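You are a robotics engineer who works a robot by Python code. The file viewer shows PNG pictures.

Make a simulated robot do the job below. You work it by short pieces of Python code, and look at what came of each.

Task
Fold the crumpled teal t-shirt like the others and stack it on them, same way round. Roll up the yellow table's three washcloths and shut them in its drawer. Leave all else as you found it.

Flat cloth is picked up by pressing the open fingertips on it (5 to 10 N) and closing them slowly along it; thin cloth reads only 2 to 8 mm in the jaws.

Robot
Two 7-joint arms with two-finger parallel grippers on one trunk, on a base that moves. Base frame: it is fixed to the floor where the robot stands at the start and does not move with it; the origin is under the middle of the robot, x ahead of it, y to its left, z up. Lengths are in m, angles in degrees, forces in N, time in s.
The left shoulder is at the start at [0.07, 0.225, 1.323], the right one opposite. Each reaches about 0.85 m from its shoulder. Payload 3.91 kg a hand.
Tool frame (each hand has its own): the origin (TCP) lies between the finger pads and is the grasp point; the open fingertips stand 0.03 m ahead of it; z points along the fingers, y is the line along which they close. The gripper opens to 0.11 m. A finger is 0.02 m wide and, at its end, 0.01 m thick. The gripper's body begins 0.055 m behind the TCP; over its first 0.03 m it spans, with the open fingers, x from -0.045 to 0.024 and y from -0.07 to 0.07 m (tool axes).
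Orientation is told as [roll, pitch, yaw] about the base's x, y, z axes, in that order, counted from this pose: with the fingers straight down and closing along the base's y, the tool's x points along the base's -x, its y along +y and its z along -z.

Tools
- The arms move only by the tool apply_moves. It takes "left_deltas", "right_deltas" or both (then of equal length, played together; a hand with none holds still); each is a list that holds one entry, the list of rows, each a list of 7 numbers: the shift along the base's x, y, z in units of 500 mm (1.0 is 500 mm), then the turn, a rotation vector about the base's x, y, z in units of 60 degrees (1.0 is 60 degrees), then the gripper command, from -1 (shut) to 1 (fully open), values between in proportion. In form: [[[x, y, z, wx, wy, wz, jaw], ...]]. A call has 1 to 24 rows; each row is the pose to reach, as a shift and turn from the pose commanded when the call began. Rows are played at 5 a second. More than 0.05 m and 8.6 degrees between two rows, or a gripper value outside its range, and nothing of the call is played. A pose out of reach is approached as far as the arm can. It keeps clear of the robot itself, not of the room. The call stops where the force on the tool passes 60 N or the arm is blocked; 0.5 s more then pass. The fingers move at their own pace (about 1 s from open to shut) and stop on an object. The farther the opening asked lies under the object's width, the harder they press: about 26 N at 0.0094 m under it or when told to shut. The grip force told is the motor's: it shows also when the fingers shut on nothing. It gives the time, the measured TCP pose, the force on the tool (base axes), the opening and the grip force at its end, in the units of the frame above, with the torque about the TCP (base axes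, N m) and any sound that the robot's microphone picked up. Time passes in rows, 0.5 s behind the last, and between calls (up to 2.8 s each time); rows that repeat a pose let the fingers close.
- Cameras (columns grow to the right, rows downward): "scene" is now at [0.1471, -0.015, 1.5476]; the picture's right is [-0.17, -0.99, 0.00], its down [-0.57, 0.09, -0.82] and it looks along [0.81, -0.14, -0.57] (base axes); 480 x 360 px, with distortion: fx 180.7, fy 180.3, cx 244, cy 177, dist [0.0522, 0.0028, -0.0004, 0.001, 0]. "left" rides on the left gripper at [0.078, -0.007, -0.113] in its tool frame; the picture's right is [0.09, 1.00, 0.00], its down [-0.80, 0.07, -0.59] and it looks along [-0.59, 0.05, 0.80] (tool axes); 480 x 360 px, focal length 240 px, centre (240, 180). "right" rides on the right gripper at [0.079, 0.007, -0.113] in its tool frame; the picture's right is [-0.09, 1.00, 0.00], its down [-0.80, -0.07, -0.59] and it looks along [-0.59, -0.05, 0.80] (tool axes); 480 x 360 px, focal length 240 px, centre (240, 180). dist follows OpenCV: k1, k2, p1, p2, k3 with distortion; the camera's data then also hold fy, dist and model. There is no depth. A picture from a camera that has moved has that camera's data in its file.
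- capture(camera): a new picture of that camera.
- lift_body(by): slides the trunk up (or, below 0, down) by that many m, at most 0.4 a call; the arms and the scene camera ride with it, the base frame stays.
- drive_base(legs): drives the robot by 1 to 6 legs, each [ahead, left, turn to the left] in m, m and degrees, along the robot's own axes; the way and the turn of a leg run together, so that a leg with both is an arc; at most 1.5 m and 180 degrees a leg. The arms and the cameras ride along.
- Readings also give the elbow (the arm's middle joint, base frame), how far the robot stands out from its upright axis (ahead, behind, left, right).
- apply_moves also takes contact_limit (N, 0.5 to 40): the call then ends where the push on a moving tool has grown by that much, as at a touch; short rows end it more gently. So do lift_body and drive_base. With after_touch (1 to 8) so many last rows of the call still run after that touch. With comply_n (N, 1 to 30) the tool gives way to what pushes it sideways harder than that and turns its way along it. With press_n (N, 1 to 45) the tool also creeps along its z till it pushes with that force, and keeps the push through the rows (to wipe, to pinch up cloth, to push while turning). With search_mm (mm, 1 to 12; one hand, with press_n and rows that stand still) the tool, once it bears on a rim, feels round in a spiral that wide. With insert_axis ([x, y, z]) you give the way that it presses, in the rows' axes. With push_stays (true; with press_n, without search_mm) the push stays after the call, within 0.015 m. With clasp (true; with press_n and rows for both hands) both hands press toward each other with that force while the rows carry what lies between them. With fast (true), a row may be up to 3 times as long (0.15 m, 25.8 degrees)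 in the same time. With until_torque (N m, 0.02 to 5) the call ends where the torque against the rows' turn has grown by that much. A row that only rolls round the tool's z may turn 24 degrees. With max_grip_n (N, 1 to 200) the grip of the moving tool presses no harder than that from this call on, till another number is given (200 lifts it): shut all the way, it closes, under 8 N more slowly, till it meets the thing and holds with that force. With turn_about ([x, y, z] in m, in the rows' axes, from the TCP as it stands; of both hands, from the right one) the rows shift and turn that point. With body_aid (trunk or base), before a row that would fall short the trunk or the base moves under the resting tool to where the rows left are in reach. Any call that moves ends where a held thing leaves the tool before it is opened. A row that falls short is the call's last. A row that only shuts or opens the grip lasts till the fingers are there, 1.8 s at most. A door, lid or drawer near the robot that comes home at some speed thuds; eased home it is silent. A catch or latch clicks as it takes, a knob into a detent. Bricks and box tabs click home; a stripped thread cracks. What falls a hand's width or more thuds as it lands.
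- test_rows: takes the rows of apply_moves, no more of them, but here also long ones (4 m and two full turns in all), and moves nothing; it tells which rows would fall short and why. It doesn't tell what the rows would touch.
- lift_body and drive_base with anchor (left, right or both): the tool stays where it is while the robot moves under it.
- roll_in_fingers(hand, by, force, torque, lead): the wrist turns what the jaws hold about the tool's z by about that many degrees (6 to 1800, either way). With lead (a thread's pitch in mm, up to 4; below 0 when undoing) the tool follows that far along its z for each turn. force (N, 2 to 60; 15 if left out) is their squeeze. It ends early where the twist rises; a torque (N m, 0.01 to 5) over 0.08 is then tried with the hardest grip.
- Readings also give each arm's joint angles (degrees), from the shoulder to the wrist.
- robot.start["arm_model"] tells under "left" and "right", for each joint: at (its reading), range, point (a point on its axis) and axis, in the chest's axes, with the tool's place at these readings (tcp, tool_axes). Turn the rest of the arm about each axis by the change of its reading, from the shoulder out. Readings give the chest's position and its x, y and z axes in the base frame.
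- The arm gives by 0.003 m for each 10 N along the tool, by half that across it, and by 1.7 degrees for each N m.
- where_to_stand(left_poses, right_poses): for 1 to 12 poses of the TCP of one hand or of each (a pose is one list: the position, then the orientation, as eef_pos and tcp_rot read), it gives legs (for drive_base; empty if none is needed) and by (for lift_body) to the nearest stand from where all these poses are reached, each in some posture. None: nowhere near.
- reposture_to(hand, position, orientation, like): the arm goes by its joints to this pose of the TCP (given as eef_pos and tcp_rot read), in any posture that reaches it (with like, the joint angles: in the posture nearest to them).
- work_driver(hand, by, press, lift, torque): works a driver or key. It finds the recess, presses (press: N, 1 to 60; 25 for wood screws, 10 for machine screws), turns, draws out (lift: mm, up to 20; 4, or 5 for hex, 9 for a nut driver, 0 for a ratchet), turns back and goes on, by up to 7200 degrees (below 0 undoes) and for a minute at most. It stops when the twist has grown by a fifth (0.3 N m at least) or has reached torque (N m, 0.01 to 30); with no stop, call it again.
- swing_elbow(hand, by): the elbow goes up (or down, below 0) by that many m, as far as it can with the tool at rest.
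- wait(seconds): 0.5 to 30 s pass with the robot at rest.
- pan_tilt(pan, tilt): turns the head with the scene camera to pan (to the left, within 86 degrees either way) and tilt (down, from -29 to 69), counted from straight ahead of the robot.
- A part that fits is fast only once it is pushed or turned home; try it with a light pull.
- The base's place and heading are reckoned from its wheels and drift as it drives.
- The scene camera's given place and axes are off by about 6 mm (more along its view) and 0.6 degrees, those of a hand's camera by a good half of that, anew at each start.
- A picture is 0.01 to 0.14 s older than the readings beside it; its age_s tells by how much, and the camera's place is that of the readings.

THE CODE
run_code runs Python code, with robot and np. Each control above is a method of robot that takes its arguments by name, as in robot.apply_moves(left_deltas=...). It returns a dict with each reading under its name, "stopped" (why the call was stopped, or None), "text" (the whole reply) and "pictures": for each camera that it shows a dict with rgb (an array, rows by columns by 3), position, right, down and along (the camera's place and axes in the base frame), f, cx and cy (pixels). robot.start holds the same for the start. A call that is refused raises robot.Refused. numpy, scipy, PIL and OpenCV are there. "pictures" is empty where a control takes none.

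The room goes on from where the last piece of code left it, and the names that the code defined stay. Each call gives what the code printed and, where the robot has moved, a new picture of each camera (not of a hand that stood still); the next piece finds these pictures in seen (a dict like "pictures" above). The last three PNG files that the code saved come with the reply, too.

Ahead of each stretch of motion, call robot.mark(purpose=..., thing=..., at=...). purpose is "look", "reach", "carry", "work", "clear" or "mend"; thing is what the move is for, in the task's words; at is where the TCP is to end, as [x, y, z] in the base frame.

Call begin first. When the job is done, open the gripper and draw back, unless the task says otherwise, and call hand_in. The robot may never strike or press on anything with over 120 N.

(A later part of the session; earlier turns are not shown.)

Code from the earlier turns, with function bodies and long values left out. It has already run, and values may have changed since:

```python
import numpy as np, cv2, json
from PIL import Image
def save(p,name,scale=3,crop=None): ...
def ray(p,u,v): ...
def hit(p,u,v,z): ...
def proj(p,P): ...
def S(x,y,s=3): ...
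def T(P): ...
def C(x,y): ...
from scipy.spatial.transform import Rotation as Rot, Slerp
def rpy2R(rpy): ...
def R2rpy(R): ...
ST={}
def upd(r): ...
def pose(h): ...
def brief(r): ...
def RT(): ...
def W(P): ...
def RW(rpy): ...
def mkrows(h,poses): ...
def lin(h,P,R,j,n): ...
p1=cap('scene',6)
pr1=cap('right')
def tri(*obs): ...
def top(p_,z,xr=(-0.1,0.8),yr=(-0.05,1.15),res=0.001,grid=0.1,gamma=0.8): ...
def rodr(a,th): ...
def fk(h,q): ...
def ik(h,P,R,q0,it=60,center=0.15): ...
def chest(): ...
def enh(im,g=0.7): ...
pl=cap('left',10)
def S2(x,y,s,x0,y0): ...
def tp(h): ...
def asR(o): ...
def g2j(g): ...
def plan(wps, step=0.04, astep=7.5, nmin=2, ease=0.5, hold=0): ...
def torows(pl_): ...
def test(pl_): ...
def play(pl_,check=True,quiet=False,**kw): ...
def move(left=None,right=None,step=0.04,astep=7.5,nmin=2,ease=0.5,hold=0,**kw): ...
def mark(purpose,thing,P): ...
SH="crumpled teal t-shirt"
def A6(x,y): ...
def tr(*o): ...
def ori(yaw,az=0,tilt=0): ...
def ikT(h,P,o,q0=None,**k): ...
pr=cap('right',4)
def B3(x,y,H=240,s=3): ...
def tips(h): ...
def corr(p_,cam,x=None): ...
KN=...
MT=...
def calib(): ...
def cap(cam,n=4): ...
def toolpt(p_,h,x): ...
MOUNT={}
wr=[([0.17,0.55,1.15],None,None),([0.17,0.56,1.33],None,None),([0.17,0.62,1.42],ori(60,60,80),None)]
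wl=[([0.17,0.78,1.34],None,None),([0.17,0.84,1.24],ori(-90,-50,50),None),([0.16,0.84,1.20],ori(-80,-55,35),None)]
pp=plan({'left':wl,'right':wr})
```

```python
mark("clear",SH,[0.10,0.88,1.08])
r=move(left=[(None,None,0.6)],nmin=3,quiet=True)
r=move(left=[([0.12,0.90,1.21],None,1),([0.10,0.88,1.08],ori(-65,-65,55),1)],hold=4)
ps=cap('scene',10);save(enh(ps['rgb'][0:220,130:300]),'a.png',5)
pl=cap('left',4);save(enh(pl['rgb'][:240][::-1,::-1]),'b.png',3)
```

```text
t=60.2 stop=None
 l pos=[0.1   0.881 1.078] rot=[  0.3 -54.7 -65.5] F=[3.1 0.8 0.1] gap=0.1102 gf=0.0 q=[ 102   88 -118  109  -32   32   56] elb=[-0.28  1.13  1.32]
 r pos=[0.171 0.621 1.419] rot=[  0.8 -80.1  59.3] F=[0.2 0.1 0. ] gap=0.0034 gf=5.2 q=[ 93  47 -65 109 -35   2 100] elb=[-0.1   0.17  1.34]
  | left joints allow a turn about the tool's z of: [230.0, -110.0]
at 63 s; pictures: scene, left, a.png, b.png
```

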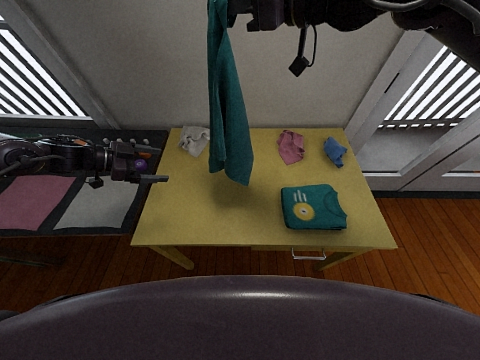

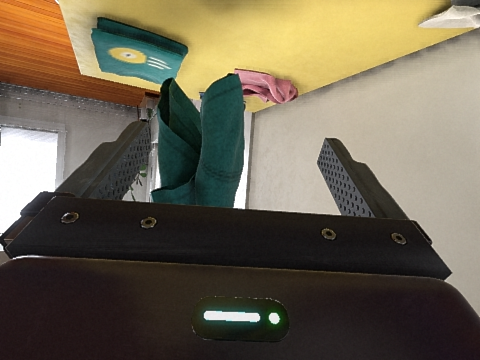

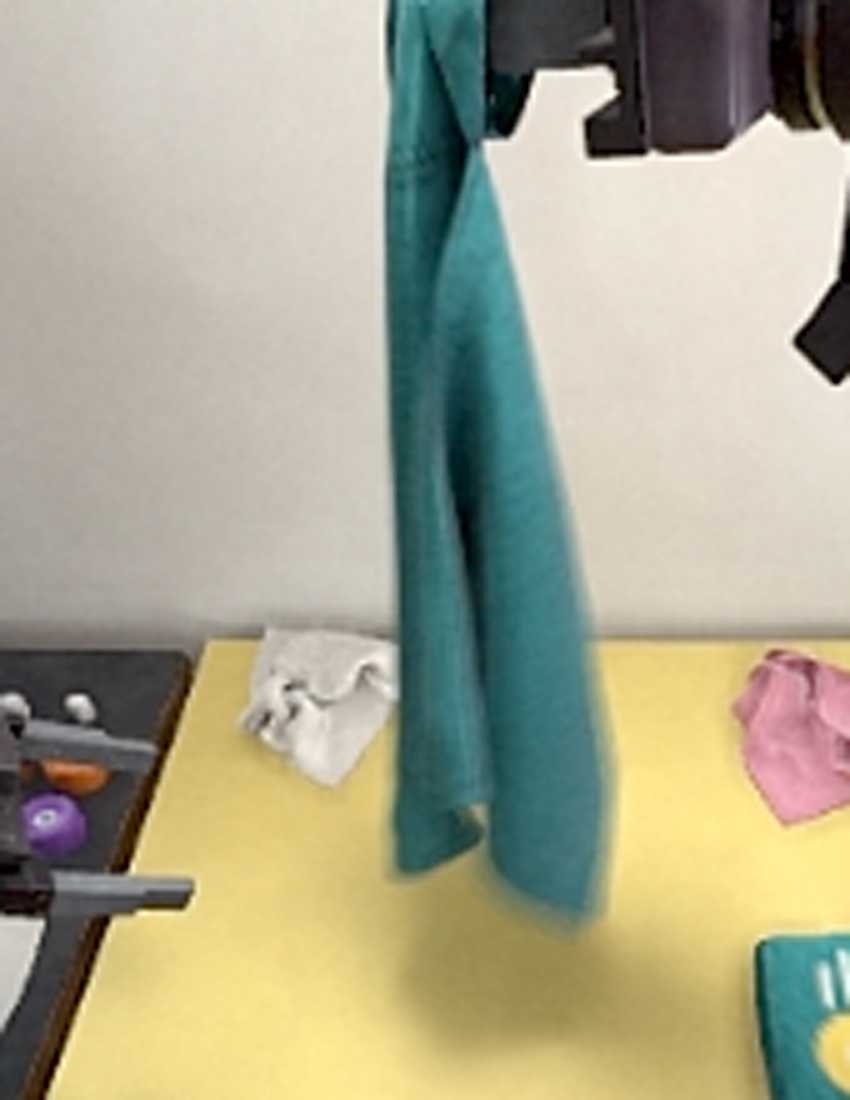

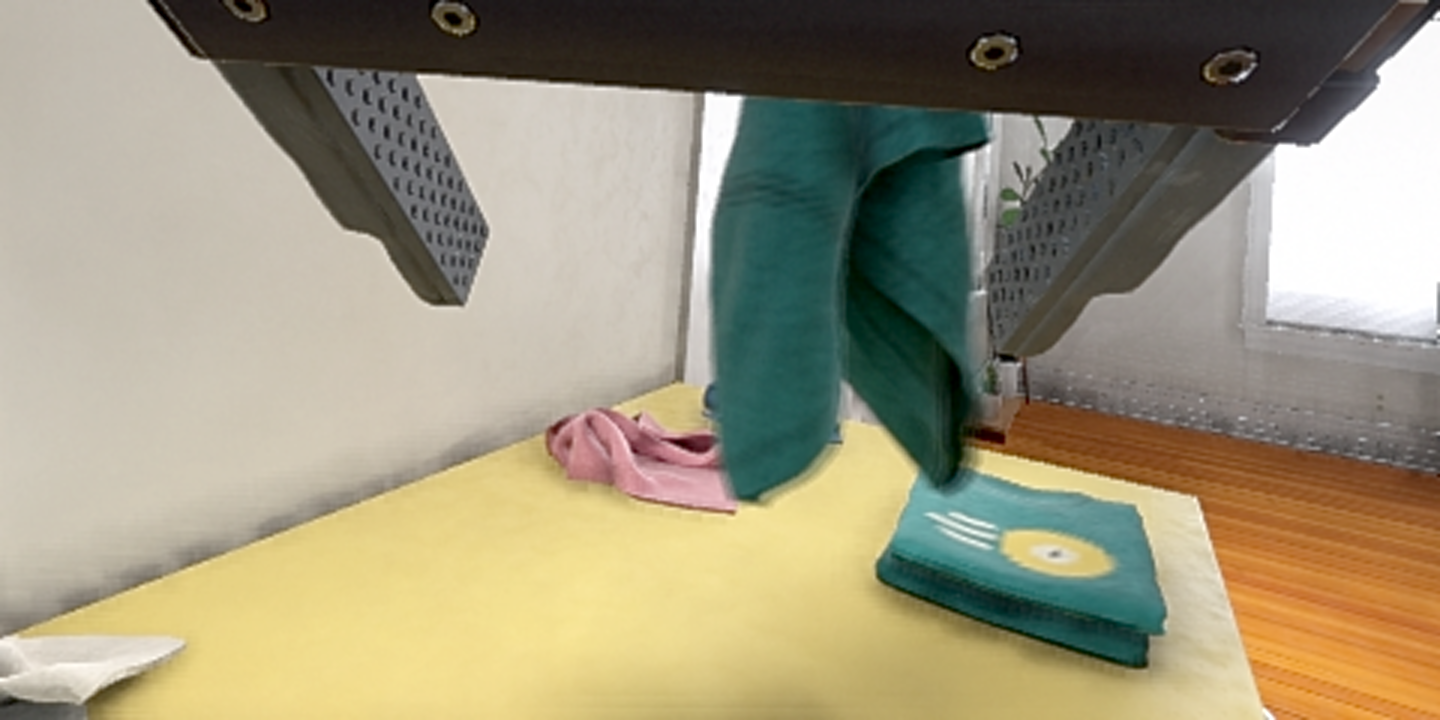

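```python
ps=cap('scene',4);save(enh(ps['rgb'][100:200,180:280]),'a.png',9)
pl=cap('left',3);save(enh(pl['rgb'][50:220,130:290][::-1,::-1]),'b.png',6)
pr=cap('right',3);save(enh(pr['rgb'][:220][::-1,::-1]),'c.png',2)
```

```text
at 64 s; pictures: a.png, b.png, c.png
```

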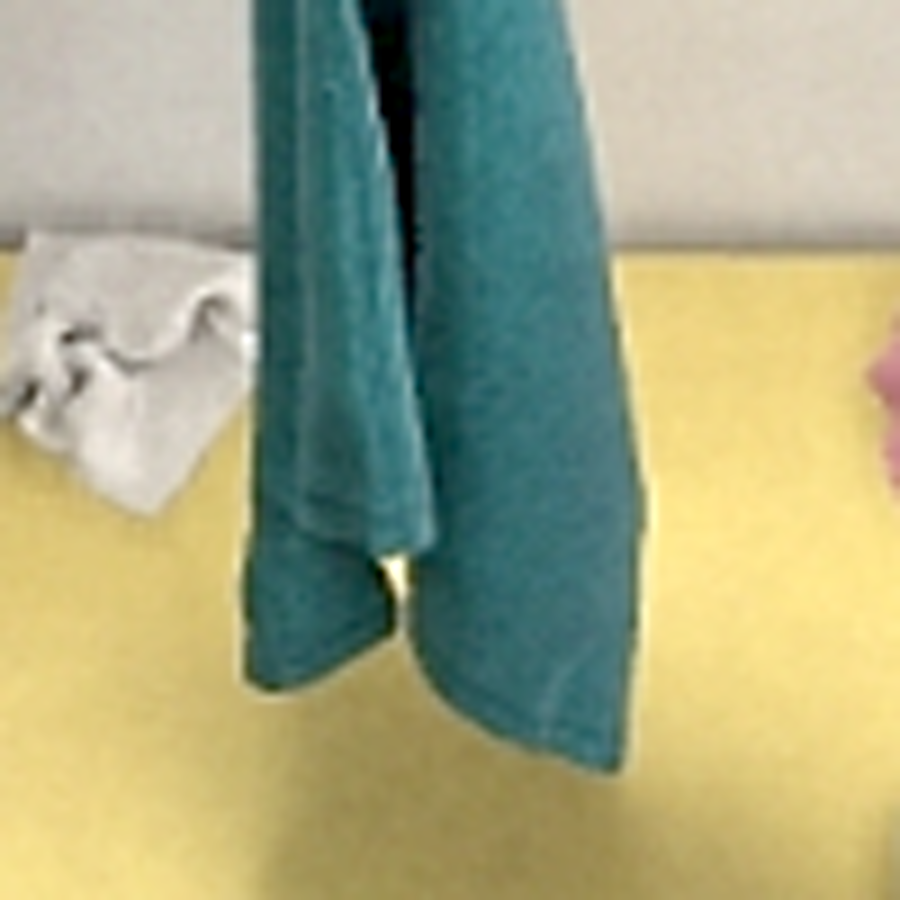

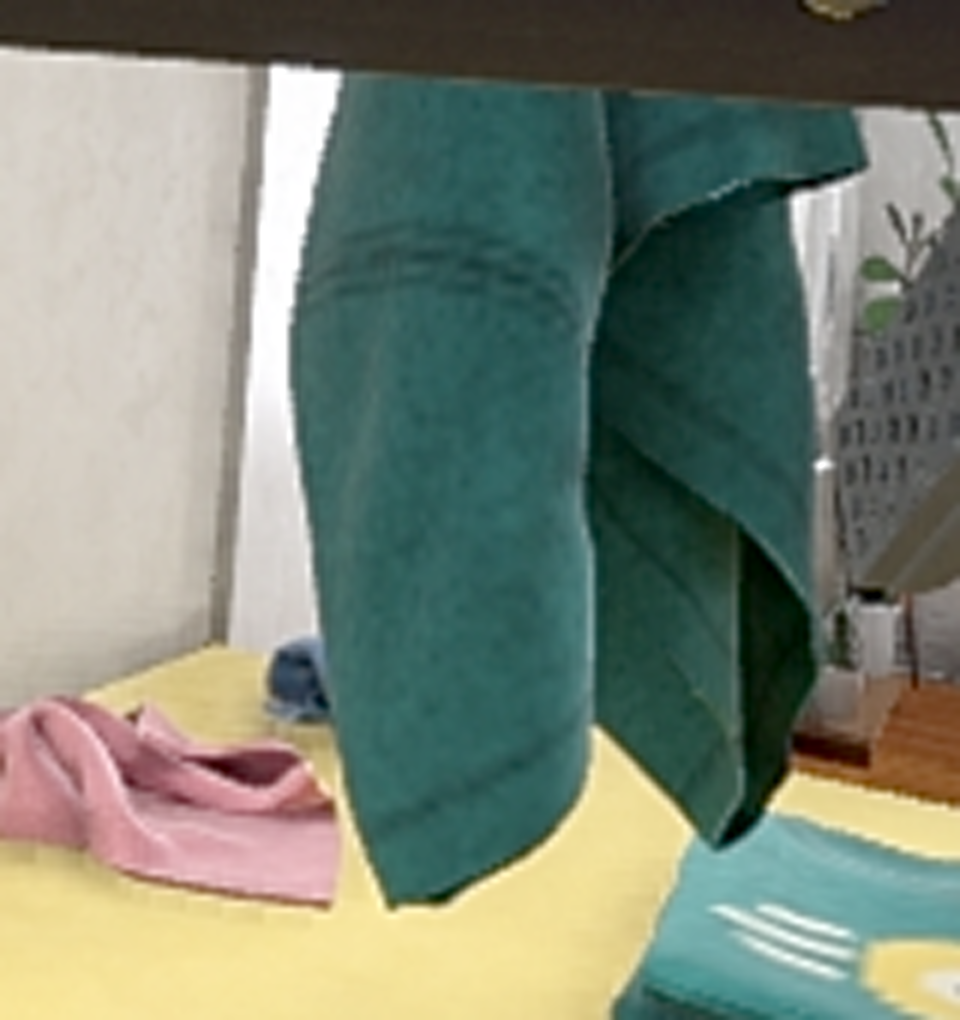

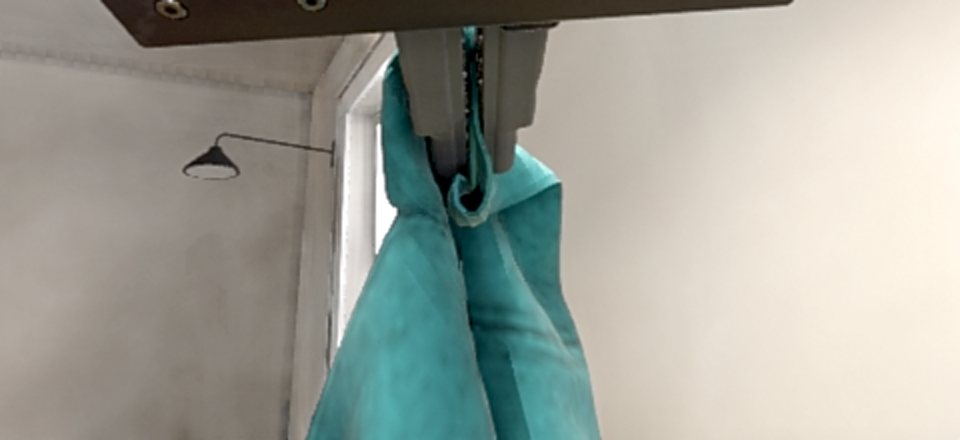

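```python
def F(x,y,s,x1,y1): return (x1-1-((x+.5)/s-.5),y1-1-((y+.5)/s-.5))
a=tr((pl,F(400,908,6,290,220)),(ps,S2(265,692,9,180,100)))
b=tr((pl,F(585,790,6,290,220)),(ps,S2(397,628,9,180,100)))
c1=tr((pl,F(865,168,6,290,220)),(ps,S2(432,548,9,180,100)))
c2=tr((pl,F(720,848,6,290,220)),(ps,S2(617,772,9,180,100)))
print([np.linalg.norm(x-tp('right')[0]) for x in(a,b,c1,c2)])
X,e=tri((pl,F(333,906,6,290,220)),(corr(p1,'scene'),S(866,493)));print(T(X),e)
```

```text
[0.141 0.735 0.955] [0.0052, 0.0052]
[0.136 0.676 0.976] [0.0126, 0.0126]
[0.079 0.65  1.113] [0.0009, 0.0009]
[0.111 0.586 0.929] [0.0011, 0.0011]
[np.float64(0.478895639027986), np.float64(0.448058659265231), np.float64(0.3211754337836384), np.float64(0.49472027427208326)]
[0.326 0.37  0.782] [0.0029, 0.0029]
at 64 s; pictures: none, as the robot has not moved
```

```python
mark("reach",SH,[0.148,0.722,0.992])
r=move(left=[([0.14,0.78,1.01],ori(-80,-80,62),None),([0.148,0.722,0.992],ori(-82,-82,65),g2j(0.10))],step=0.035)
ps=cap('scene',2);save(enh(ps['rgb'][100:200,160:280]),'a.png',8)
pl=cap('left',2);save(enh(pl['rgb'][:240][::-1,::-1]),'b.png',2)
```

```text
t=65.8 stop=None
 l pos=[0.148 0.721 0.992] rot=[  0.4 -65.2 -82.3] F=[ 0.9  2.3 -1.9] gap=0.1000 gf=0.1 q=[  80   54 -116   89   -3   39   60] elb=[-0.12  1.06  1.28]
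 r pos=[0.171 0.62  1.419] rot=[  0.8 -80.1  59.3] F=[-1.1  0.5  0.1] gap=0.0034 gf=5.0 q=[ 93  47 -65 109 -35   2 100] elb=[-0.1   0.17  1.34]
  | left joints allow a turn about the tool's z of: [250.0, -160.0]
at 66 s; pictures: scene, left, a.png, b.png
```

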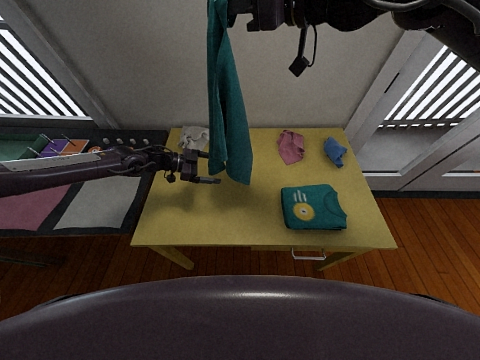

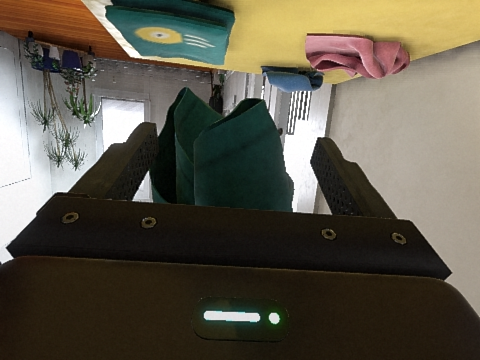

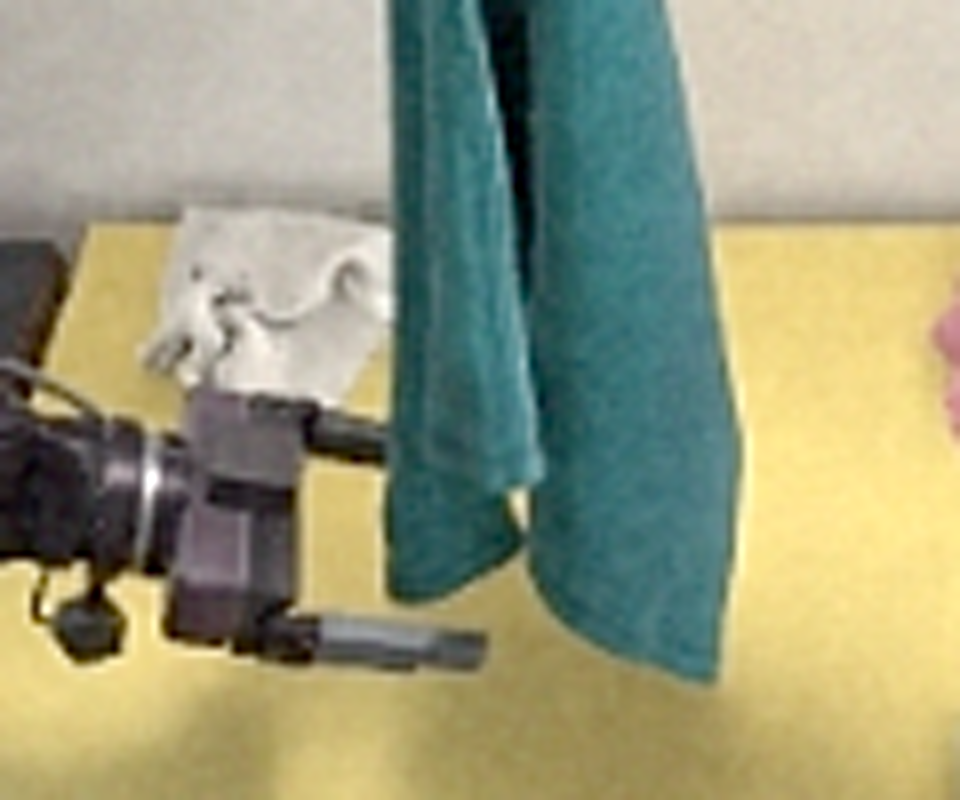

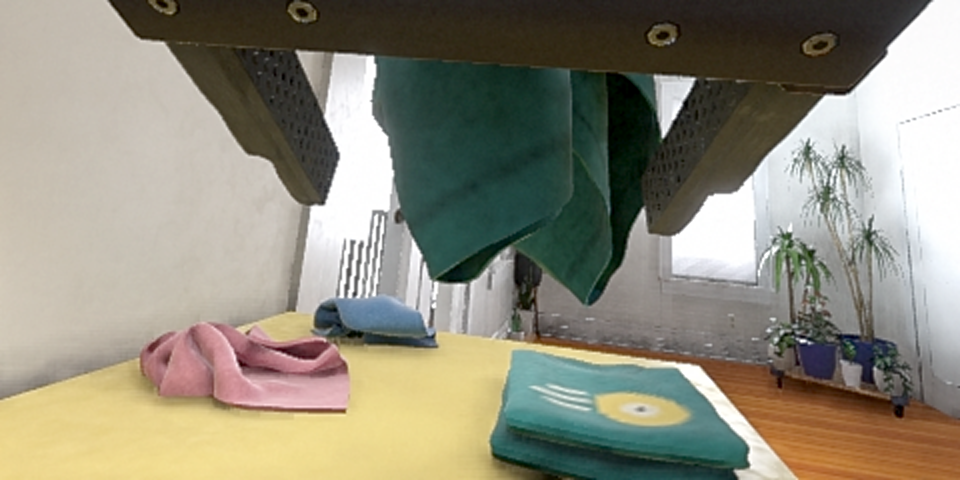

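```python
r=move(left=[([0.15,0.722,0.986],None,-1)],nmin=6)
wl=[([0.15,0.86,1.10],None,None),([0.15,0.92,1.28],ori(-70,-70,65),None)]
wr=[([0.16,0.58,1.37],None,None),([0.15,0.49,1.28],ori(70,70,65),None)]
pp=plan({'left':wl,'right':wr},step=0.035);print(test(pp),[round(np.linalg.norm(a[0]-b[0]),3) for a,b in zip(pp['left'],pp['right'])])
mark("work",SH,wl[-1][0])
r=play(pp)
r=upd(robot.wait(seconds=1.0))
ps=cap('scene',3);save(enh(ps['rgb'][0:240,70:390]),'a.png',4)
```

```text
t=73.0 stop=None
 l pos=[0.151 0.723 0.986] rot=[ -0.6 -65.3 -81.5] F=[ 2.   2.5 -2. ] gap=0.0048 gf=6.1 q=[  79   53 -116   87   -3   40   60] elb=[-0.12  1.06  1.28]
 r pos=[0.17  0.62  1.419] rot=[  0.8 -80.1  59.3] F=[-1.1  0.6  0. ] gap=0.0034 gf=5.2 q=[ 93  47 -65 109 -35   2 100] elb=[-0.1   0.17  1.34]
  | left joints allow a turn about the tool's z of: [250.0, -160.0]
every row is in reach [np.float64(0.438), np.float64(0.427), np.float64(0.415), np.float64(0.403), np.float64(0.393), np.float64(0.384), np.float64(0.383), np.float64(0.389), np.float64(0.401), np.float64(0.417), np.float64(0.43)]
t=76.3 stop=None
 l pos=[0.149 0.919 1.28 ] rot=[  0.5 -65.  -70.3] F=[ 1.7 -0.4 -3. ] gap=0.0048 gf=6.0 q=[ 122   81 -110   92  -49   55   60] elb=[-0.25  1.12  1.35]
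 r pos=[0.15 0.49 1.28] rot=[  0.2 -65.1  70. ] F=[-1.5 -0.3  1.1] gap=0.0034 gf=4.9 q=[ 86  67 -71 110 -41  26  81] elb=[-0.18  0.11  1.32]
  | left joints allow a turn about the tool's z of: [240.0, -110.0]
  | right joints allow a turn about the tool's z of: [90.0, -260.0]
at 78 s; pictures: scene, right, left, a.png
```

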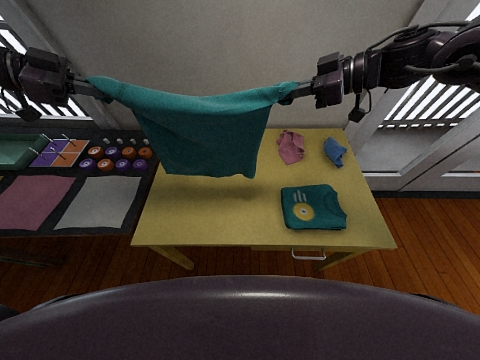

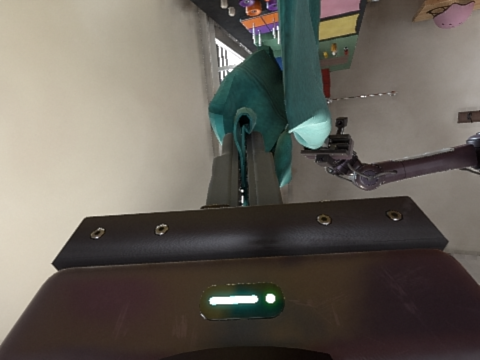

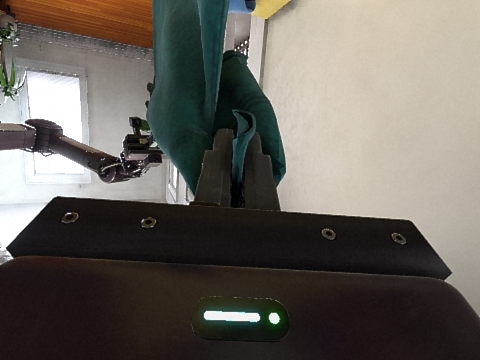

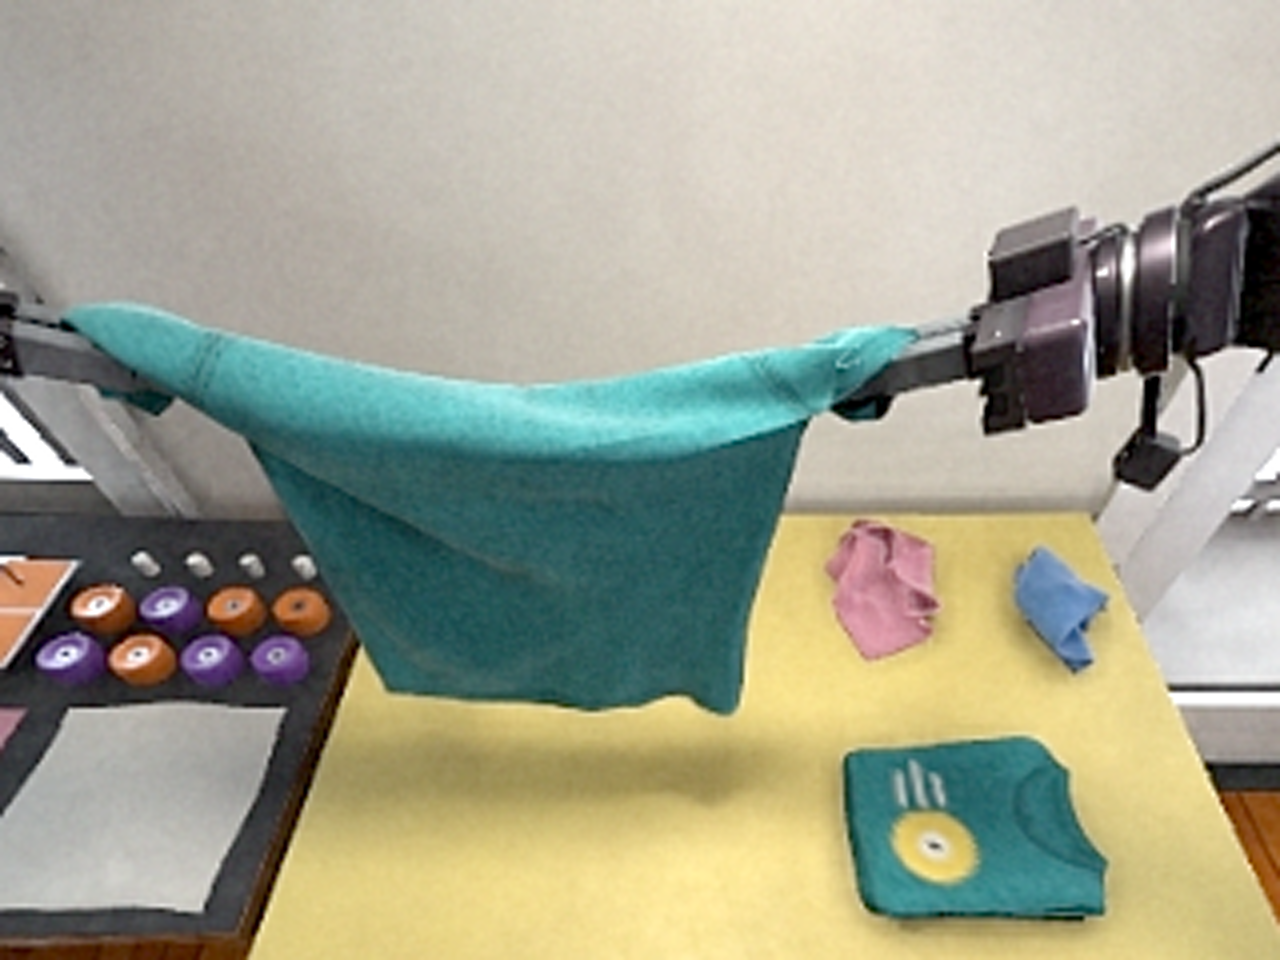

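```python
def hitX(p_,u,v,X):
    o,d=ray(p_,u,v);o=T(o);d=RT().T@d;return o+d*(X-o[0])/d[0]
for n,q in [('hemL',(386,690)),('hemR',(735,714)),('hemM',(580,710)),('pitL',(246,432)),('pitR',(808,418)),('top',(520,387))]:
    print(n,[hitX(ps,*S2(*q,4,70,0),X) for X in(0.11,0.15)])
pl=cap('left',3);pr=cap('right',3)
save(np.hstack([enh(pl['rgb'][:215,110:340][::-1,::-1]),enh(pr['rgb'][:215,150:380][::-1,::-1])]),'a.png',3)
print(ST['robot x, y, heading'],T(np.array(ST['chest position'])))
```

```text
hemL [array([0.11 , 0.865, 1.018]), array([0.15 , 0.893, 0.964])]
hemR [array([0.11 , 0.568, 0.978]), array([0.15 , 0.564, 0.92 ])]
hemM [array([0.11 , 0.706, 0.987]), array([0.15 , 0.717, 0.929])]
pitL [array([0.11 , 0.855, 1.263]), array([0.15 , 0.882, 1.235])]
pitR [array([0.11 , 0.54 , 1.273]), array([0.15 , 0.533, 1.247])]
top [array([0.11 , 0.697, 1.292]), array([0.15 , 0.707, 1.268])]
[0.495, 0.3705, 13.8] [-0.377  0.603  1.324]
at 78 s; pictures: a.png
```

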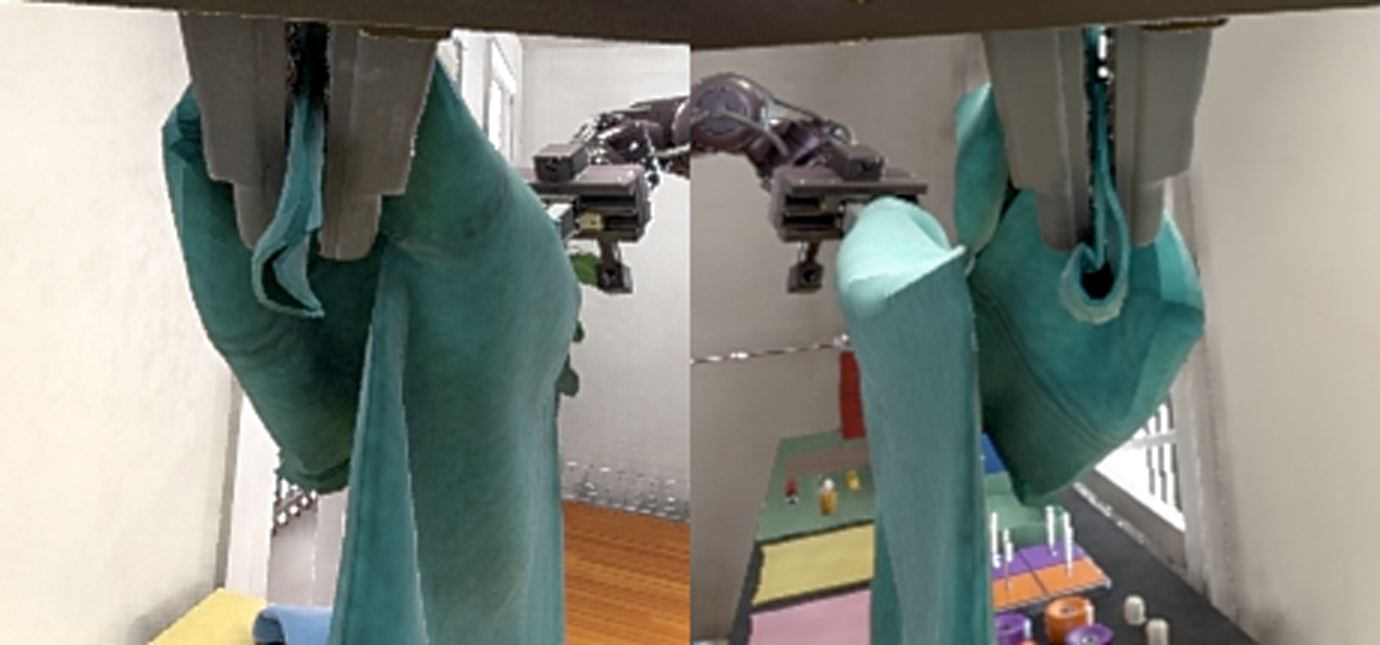

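```python
SEED=[70,35,-95,80,-55,0,60]
def ikS(h,P,o,stand,q0=SEED,**k):
    # stand = (X,Y,chest z,heading) in table frame
    Rz_=Rot.from_euler('z',stand[3] if len(stand)>3 else 0,degrees=True).as_matrix()
    q,e,m=ik(h,Rz_.T@(np.array(P)-np.array(stand[:3])),Rz_.T@asR(o),q0,**k)
    el=Rz_@fk(h,q)[2][3]+np.array(stand[:3])
    return '%s e=%.3f m=%d elb=%s'%(q.round().astype(int),e,m,el.round(2))
def Ry(a): return Rot.from_euler('y',a,degrees=True).as_matrix()
for st in [(-0.377,0.72,1.32),(-0.377,0.72,1.2),(-0.33,0.70,1.25),(-0.33,0.70,1.18)]:
    print(st)
    print(' start',ikS('left',[-0.02,0.95,1.11],Ry(-35)@ori(-90,-90,20),st))
    print(' end  ',ikS('left',[0.29,0.95,0.81],Ry(-25)@ori(-90,-90,15),st))
    print(' end0 ',ikS('left',[0.29,0.95,0.81],ori(-90,-90,15),st))
    print(' fold ',ikS('left',[0.30,0.68,0.82],ori(-90,0,20),st))
    print(' hemR ',ikS('right',[-0.01,0.87,0.80],ori(90,0,0),st))
```

```text
(-0.377, 0.72, 1.32)
 start [ 75 106 -79 143 -46  -9  35] e=0.076 m=1 elb=[-0.37  1.24  1.34]
 end   [ 59  24 -85  35 -36   4   3] e=0.000 m=33 elb=[-0.07  1.05  1.18]
 end0  [  64    4 -146    3   -2   63   75] e=0.108 m=1 elb=[-0.05  0.95  1.18]
 fold  [  75  -17 -146   20   -6   37  112] e=0.260 m=1 elb=[-0.04  0.85  1.23]
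 hemR  [ 48 -17 -84  45 -70 -40  52] e=0.000 m=6 elb=[-0.1   0.6   1.13]
(-0.377, 0.72, 1.2)
 start [ 88 100 -53 143 -69  16  55] e=0.060 m=1 elb=[-0.35  1.24  1.21]
 end   [ 69  38 -84  60 -47  -4  13] e=0.000 m=36 elb=[-0.08  1.11  1.11]
 end0  [  83    8 -142   21  -43   56   41] e=0.000 m=5 elb=[-0.02  0.98  1.15]
 fold  [  80  -22 -146   15  -46   30   67] e=0.031 m=1 elb=[-0.04  0.82  1.14]
 hemR  [  81  -17 -108   70  -73   -3   88] e=0.000 m=6 elb=[-0.03  0.6   1.15]
(-0.33, 0.7, 1.25)
 start [101 126 -74 143 -63  17  39] e=0.152 m=1 elb=[-0.42  1.18  1.23]
 end   [ 61  45 -82  69 -41  -6  12] e=0.000 m=42 elb=[-0.07  1.12  1.14]
 end0  [  76   18 -111   28  -61   29   17] e=0.000 m=22 elb=[0.02 1.   1.17]
 fold  [ 67  -4 -82  36 -57 -32  28] e=0.000 m=18 elb=[0.01 0.88 1.14]
 hemR  [  66  -19 -103   64  -75  -18   84] e=0.000 m=3 elb=[-0.01  0.59  1.14]
(-0.33, 0.7, 1.18)
 start [ 92 118 -46 143 -65  32  52] e=0.110 m=1 elb=[-0.39  1.2   1.19]
 end   [ 68  50 -83  77 -48  -7  18] e=0.000 m=35 elb=[-0.07  1.14  1.11]
 end0  [  84   27 -107   43  -67   25   20] e=0.000 m=16 elb=[0.01 1.04 1.15]
 fold  [ 77  -1 -90  46 -67 -23  43] e=0.000 m=17 elb=[0.03 0.9  1.12]
 hemR  [  85  -21 -108   76  -73   -1   97] e=0.000 m=2 elb=[0.01 0.6  1.15]
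at 78 s; pictures: none, as the robot has not moved
```

```python
ps=cap('scene',8);ps_stack=ps
Image.fromarray(top(ps,0.815,(-0.08,0.3),(0.1,0.52),0.0005,0.05)).save('a.png')
Image.fromarray(top(ps,0.777,(-0.1,0.7),(-0.05,1.1),0.001,0.1)).save('b.png')
prc=corr(pr1,'right')
X,e=tri((ps,S2(935,846,4,70,0)),(prc,S(332,272,2)));print('print',T(X),e)
```

```text
print [0.058 0.352 0.805] [0.0003, 0.0003]
at 78 s; pictures: a.png, b.png
```

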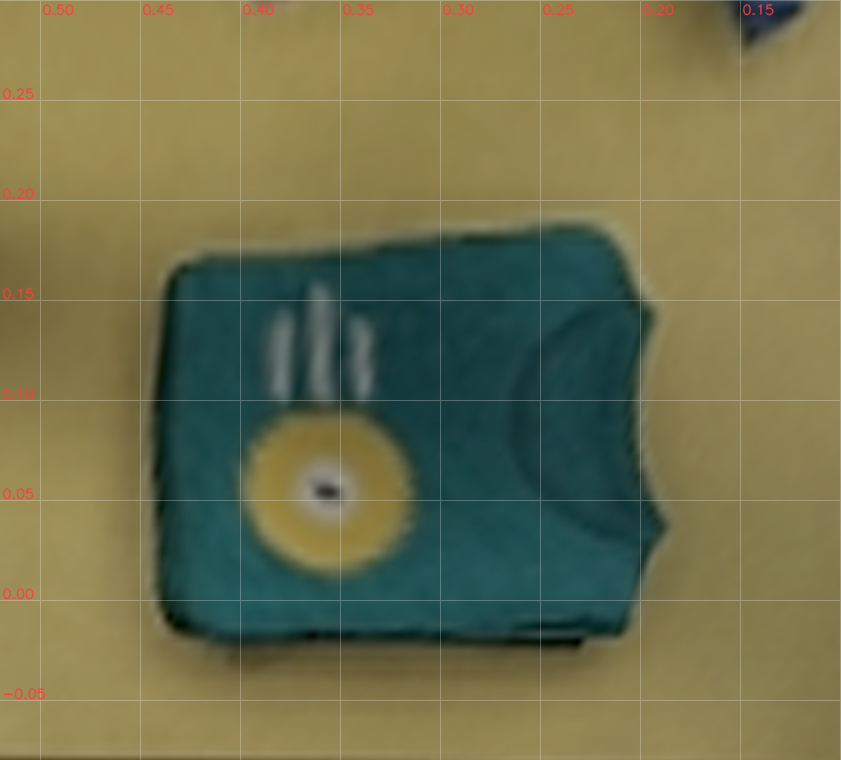

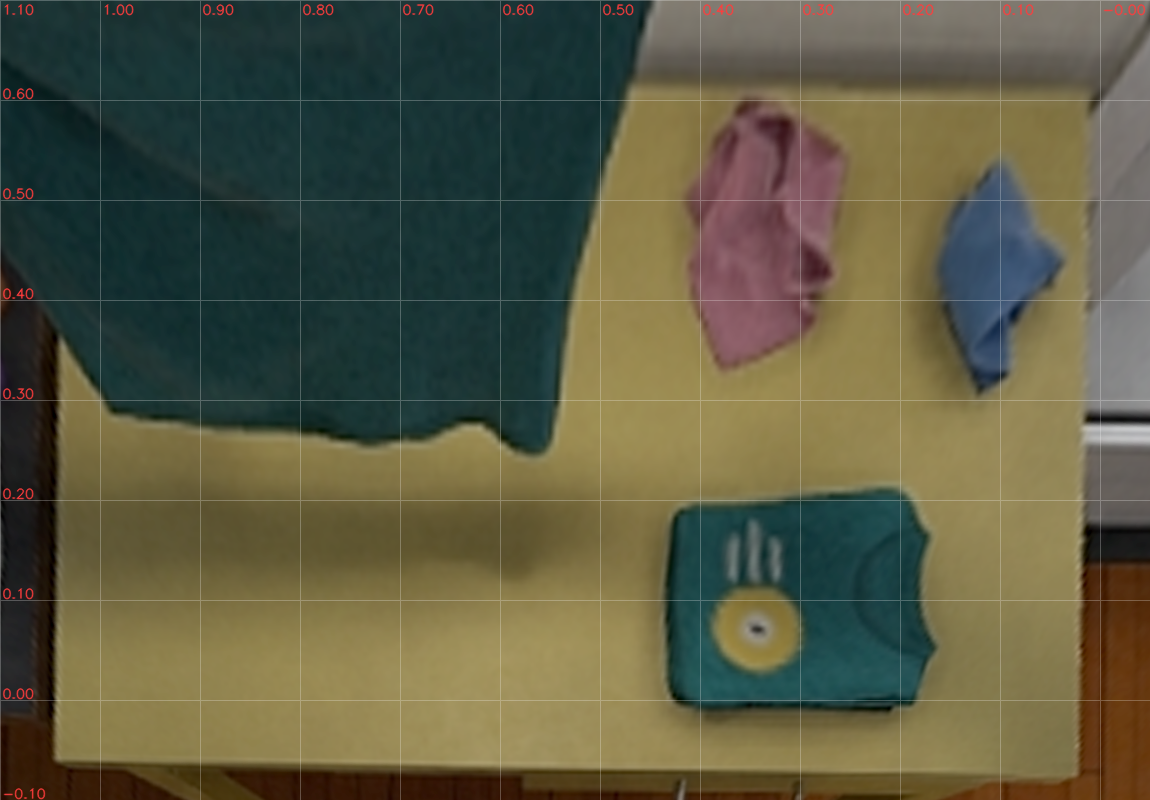

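```python
def sym(X,Yc,hw,z,yaw,tilt,pitch=0,j=None):
    return ([X,Yc+hw,z],Ry(-pitch)@ori(-yaw,-yaw,tilt),j),([X,Yc-hw,z],Ry(-pitch)@ori(yaw,yaw,tilt),j)
def both(ws,**k): return plan({'left':[w[0] for w in ws],'right':[w[1] for w in ws]},**k)
ws=[sym(-0.03,0.725,0.22,1.19,75,62),sym(-0.075,0.735,0.222,1.07,78,52),sym(-0.06,0.74,0.225,0.98,80,40),sym(0.09,0.74,0.228,0.94,85,25)]
pp=both(ws,step=0.03);print(len(pp['left']),test(pp))
for w in ws: print(ikT('left',*w[0][:2]),ikT('right',*w[1][:2]))
```

```text
23 right hand would fall short: row 11 (row 11: joint 4, 5 at its end (1 is at the shoulder); short by 0.034 m and 3.0 degrees; another posture of the arm reaches the last pose; with body_aid the robot looks for a place from which the rows are in reach)
(array([ 78.868, 112.376, -79.369, 116.979, -51.827,  59.119,  42.265]), np.float64(3.8396062499054655e-16), np.float64(27.02130648562367)) (array([ 66.552,  91.566, -68.863, 143.   , -28.509,  19.005,  77.612]), np.float64(0.011956716760997483), np.float64(1.0))
(array([ 66.959, 112.246, -88.233, 117.221, -48.483,  47.726,  25.876]), np.float64(2.4370461737355255e-16), np.float64(26.77875981899075)) (array([ 50.808,  85.302, -75.506, 143.   , -30.527,   3.336,  59.331]), np.float64(0.00645840273084939), np.float64(1.0))
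(array([ 60.621, 100.963, -91.118, 111.06 , -45.727,  32.338,  22.334]), np.float64(3.654662546491712e-16), np.float64(32.94018690822777)) (array([ 47.236,  70.04 , -78.336, 131.713, -40.015,  -8.713,  53.931]), np.float64(2.4452466015615554e-16), np.float64(12.28716834989001))
(array([ 73.778,  68.987, -94.729,  82.102, -61.469,  20.681,  19.263]), np.float64(3.005879952688581e-16), np.float64(22.53100013324795)) (array([ 69.989,  43.437, -90.181,  96.299, -56.902,  -1.124,  52.844]), np.float64(2.6302777712912534e-16), np.float64(27.097680608408048))
at 78 s; pictures: scene
```

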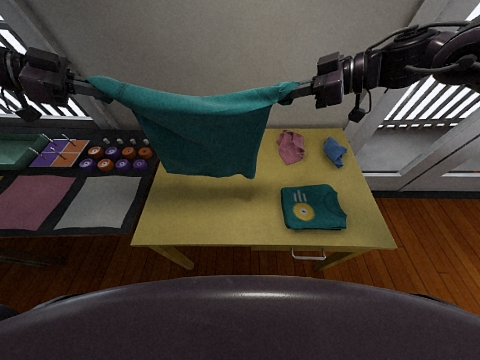

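```python
mark("carry",SH,tp('left')[0])
r=upd(robot.drive_base(legs=[[0.0,0.12,0.0]],anchor='both'));brief(r);print(T(np.array(ST['chest position'])))
ws=[sym(-0.02,0.725,0.22,1.19,82,62),sym(-0.072,0.735,0.222,1.07,86,55),sym(-0.06,0.74,0.225,0.98,88,42),sym(0.09,0.74,0.228,0.94,88,25)]
pp=both(ws,step=0.03);print(len(pp['left']),test(pp))
mark("carry",SH,ws[-1][0][0])
r=play(pp)
ps=cap('scene',2);save(enh(ps['rgb'][80:300,90:390]),'a.png',4)
```

```text
t=81.6 stop=None
 l pos=[0.149 0.918 1.281] rot=[  0.6 -64.9 -70.3] F=[ 2.  -0.2 -1.1] gap=0.0048 gf=5.6 q=[ 120   77 -110  107  -32   40   80] elb=[-0.23  1.23  1.36]
 r pos=[0.15  0.489 1.28 ] rot=[  0.3 -65.1  70. ] F=[-0.5  2.1  0. ] gap=0.0034 gf=4.9 q=[ 85  77 -70 102 -48  42  69] elb=[-0.23  0.21  1.32]
[-0.377  0.721  1.323]
23 every row is in reach
t=87.5 stop=None
 l pos=[0.091 0.97  0.939] rot=[ -0.2 -25.  -88. ] F=[0.7 0.9 0.8] gap=0.0048 gf=5.6 q=[  93   60 -120   96  -46   18   40] elb=[-0.15  1.2   1.32]
 r pos=[0.091 0.514 0.939] rot=[  0.1 -25.   88.2] F=[-1.9 -1.3  0.3] gap=0.0034 gf=4.9 q=[ 70  58 -89  96 -59   8  37] elb=[-0.15  0.25  1.26]
  | left joints allow a turn about the tool's z of: [220.0, -140.0]
  | right joints allow a turn about the tool's z of: [140.0, -220.0]
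at 88 s; pictures: scene, right, left, a.png
```

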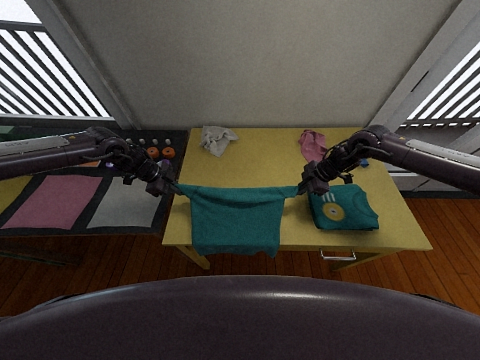

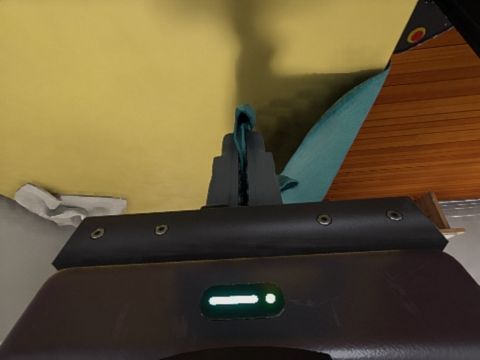

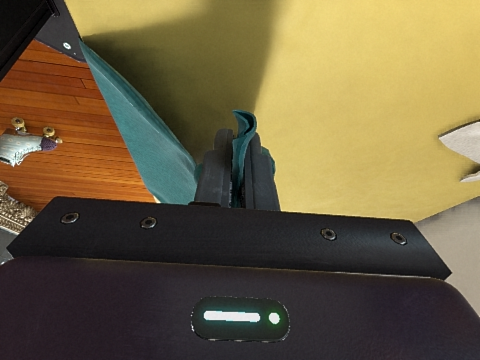

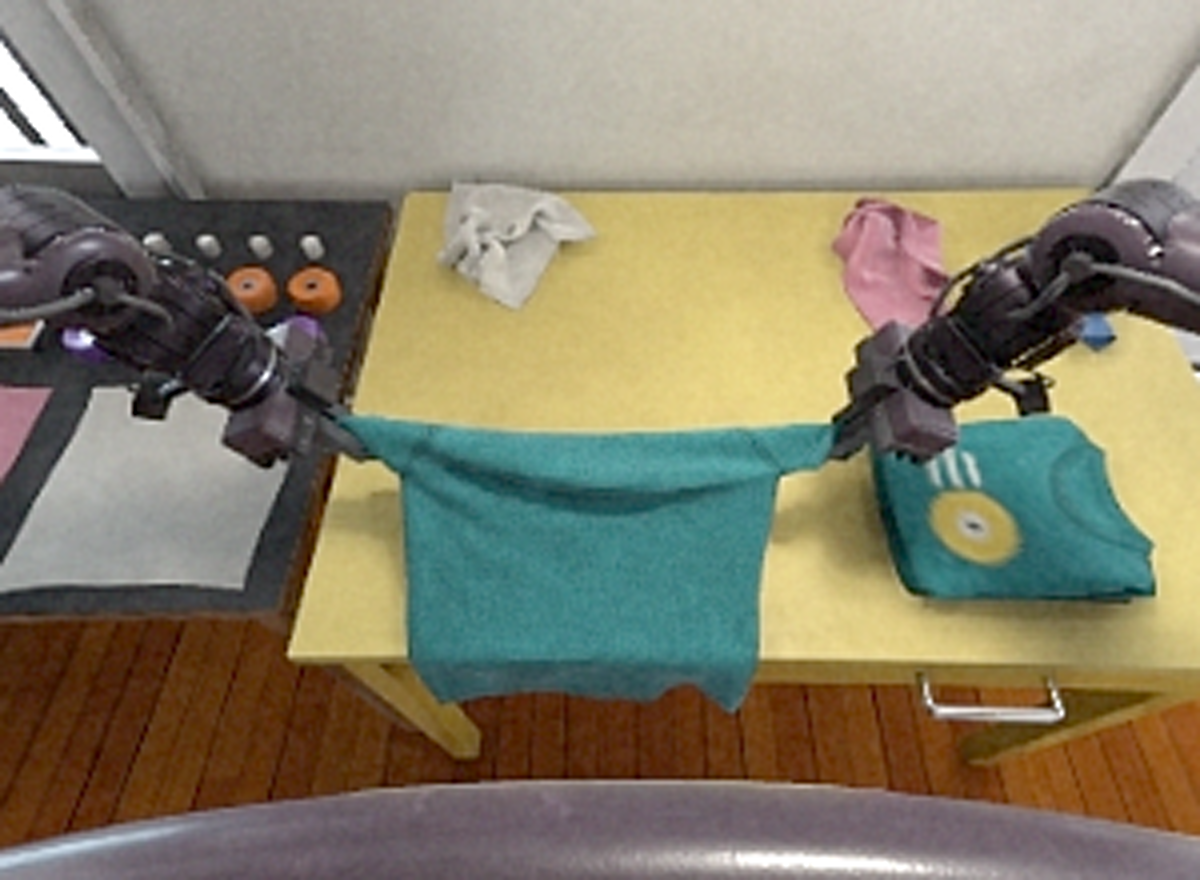

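```python
plb=cap('left',2);prb=cap('right',2)
for z in(0.2,0.3,0.4): print(z,T(hit(prb,415,35,z)),T(hit(prb,393,55,z)),T(hit(plb,67,45,z)),T(hit(plb,85,64,z)))
ws=[sym(0.09,0.74,0.228,0.885,88,25),sym(0.05,0.74,0.228,0.852,88,25),sym(0.0,0.74,0.226,0.828,88,25)]
pp=both(ws,step=0.015,ease=0.3);print(len(pp['left']),test(pp))
mark("work",SH,ws[-1][0][0])
r=play(pp)
ps=cap('scene',2);save(enh(ps['rgb'][140:300,130:350]),'a.png',6)
```

```text
0.2 [-0.493  0.953  0.2  ] [-0.449  1.021  0.2  ] [-0.506  0.486  0.2  ] [-0.475  0.415  0.2  ]
0.3 [-0.422  0.884  0.3  ] [-0.384  0.944  0.3  ] [-0.433  0.56   0.3  ] [-0.406  0.498  0.3  ]
0.4 [-0.351  0.815  0.4  ] [-0.318  0.867  0.4  ] [-0.36   0.634  0.4  ] [-0.337  0.58   0.4  ]
12 every row is in reach
t=91.6 stop=None
 l pos=[-0.001  0.966  0.828] rot=[  0.2 -25.1 -88.2] F=[ 0.9  2.  -0.7] gap=0.0048 gf=5.4 q=[  76   62 -124   99  -30    7   35] elb=[-0.17  1.2   1.27]
 r pos=[-0.002  0.514  0.83 ] rot=[ -0.3 -25.   88. ] F=[-0.1 -0.2  0.3] gap=0.0034 gf=4.4 q=[ 53  62 -94 100 -42  -1  31] elb=[-0.19  0.24  1.23]
  | left joints allow a turn about the tool's z of: [210.0, -140.0]
  | right joints allow a turn about the tool's z of: [150.0, -220.0]
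at 92 s; pictures: scene, right, left, a.png
```

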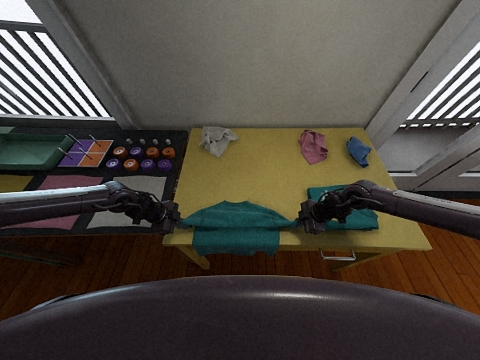

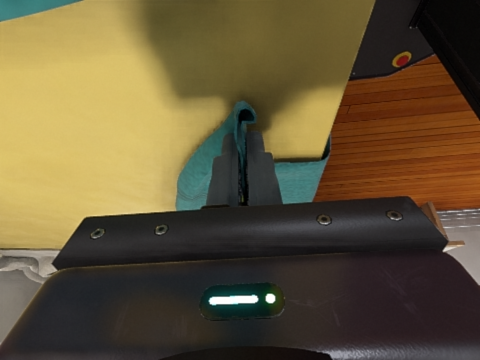

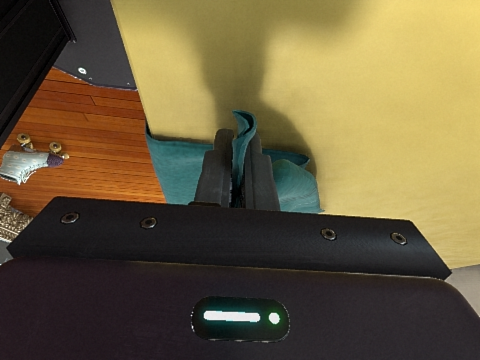

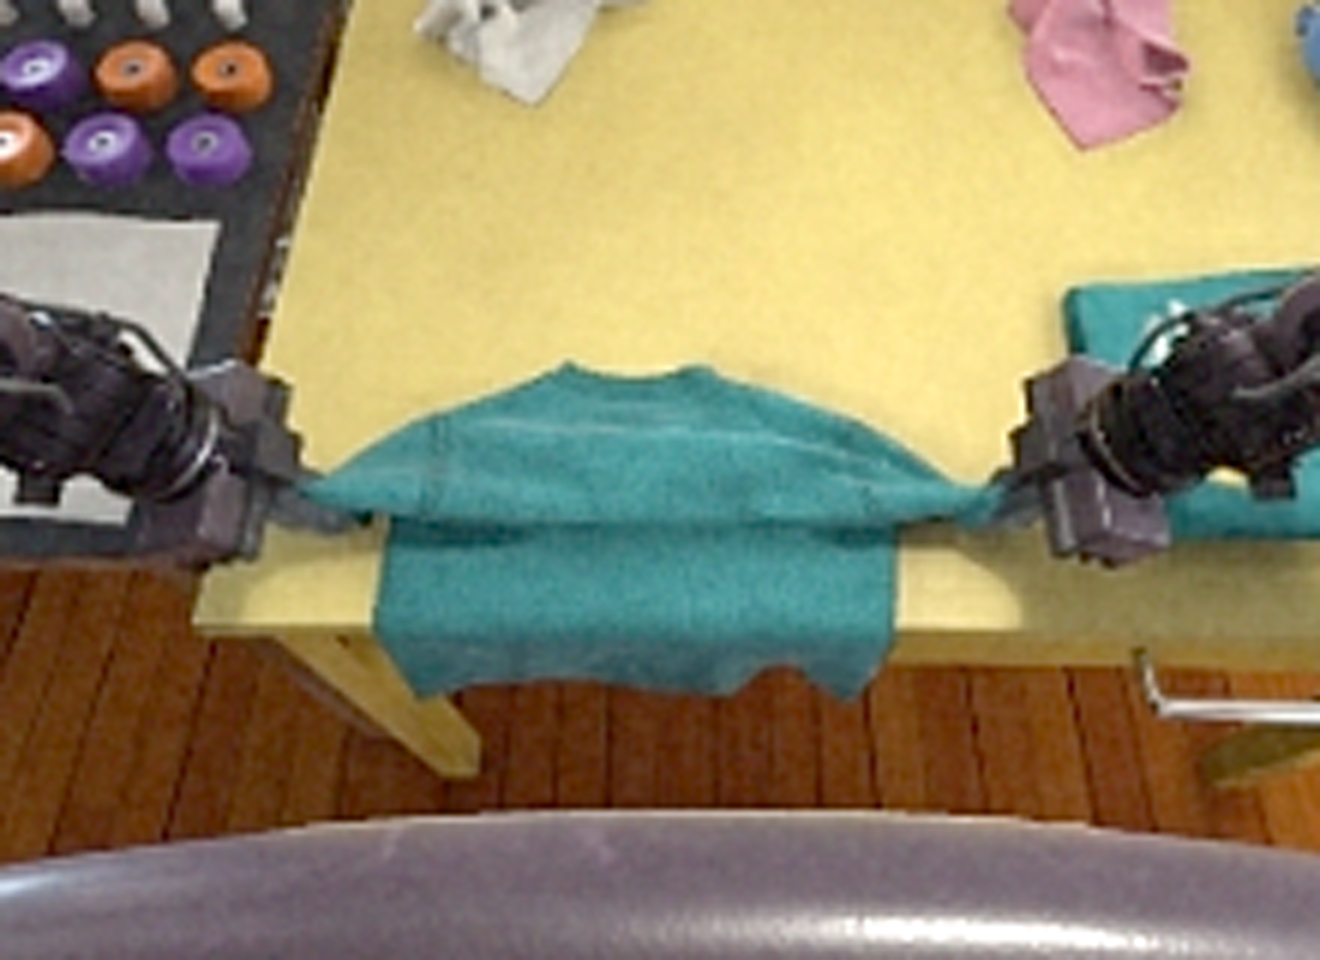

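```python
ZT=0.775
Image.fromarray(top(ps,0.785,(-0.12,0.25),(0.42,1.06),0.0005,0.05)).save('a.png')
for a,b in [((415,35),(402,60))]: print(T(tri((prb,a),(cap('right',1),b))[0]))
print(T(tri((plb,(67,45)),(cap('left',1),(82,70)))[0]))
```

```text
[-0.457  0.917  0.254]
[-0.463  0.531  0.26 ]
at 92 s; pictures: a.png
```

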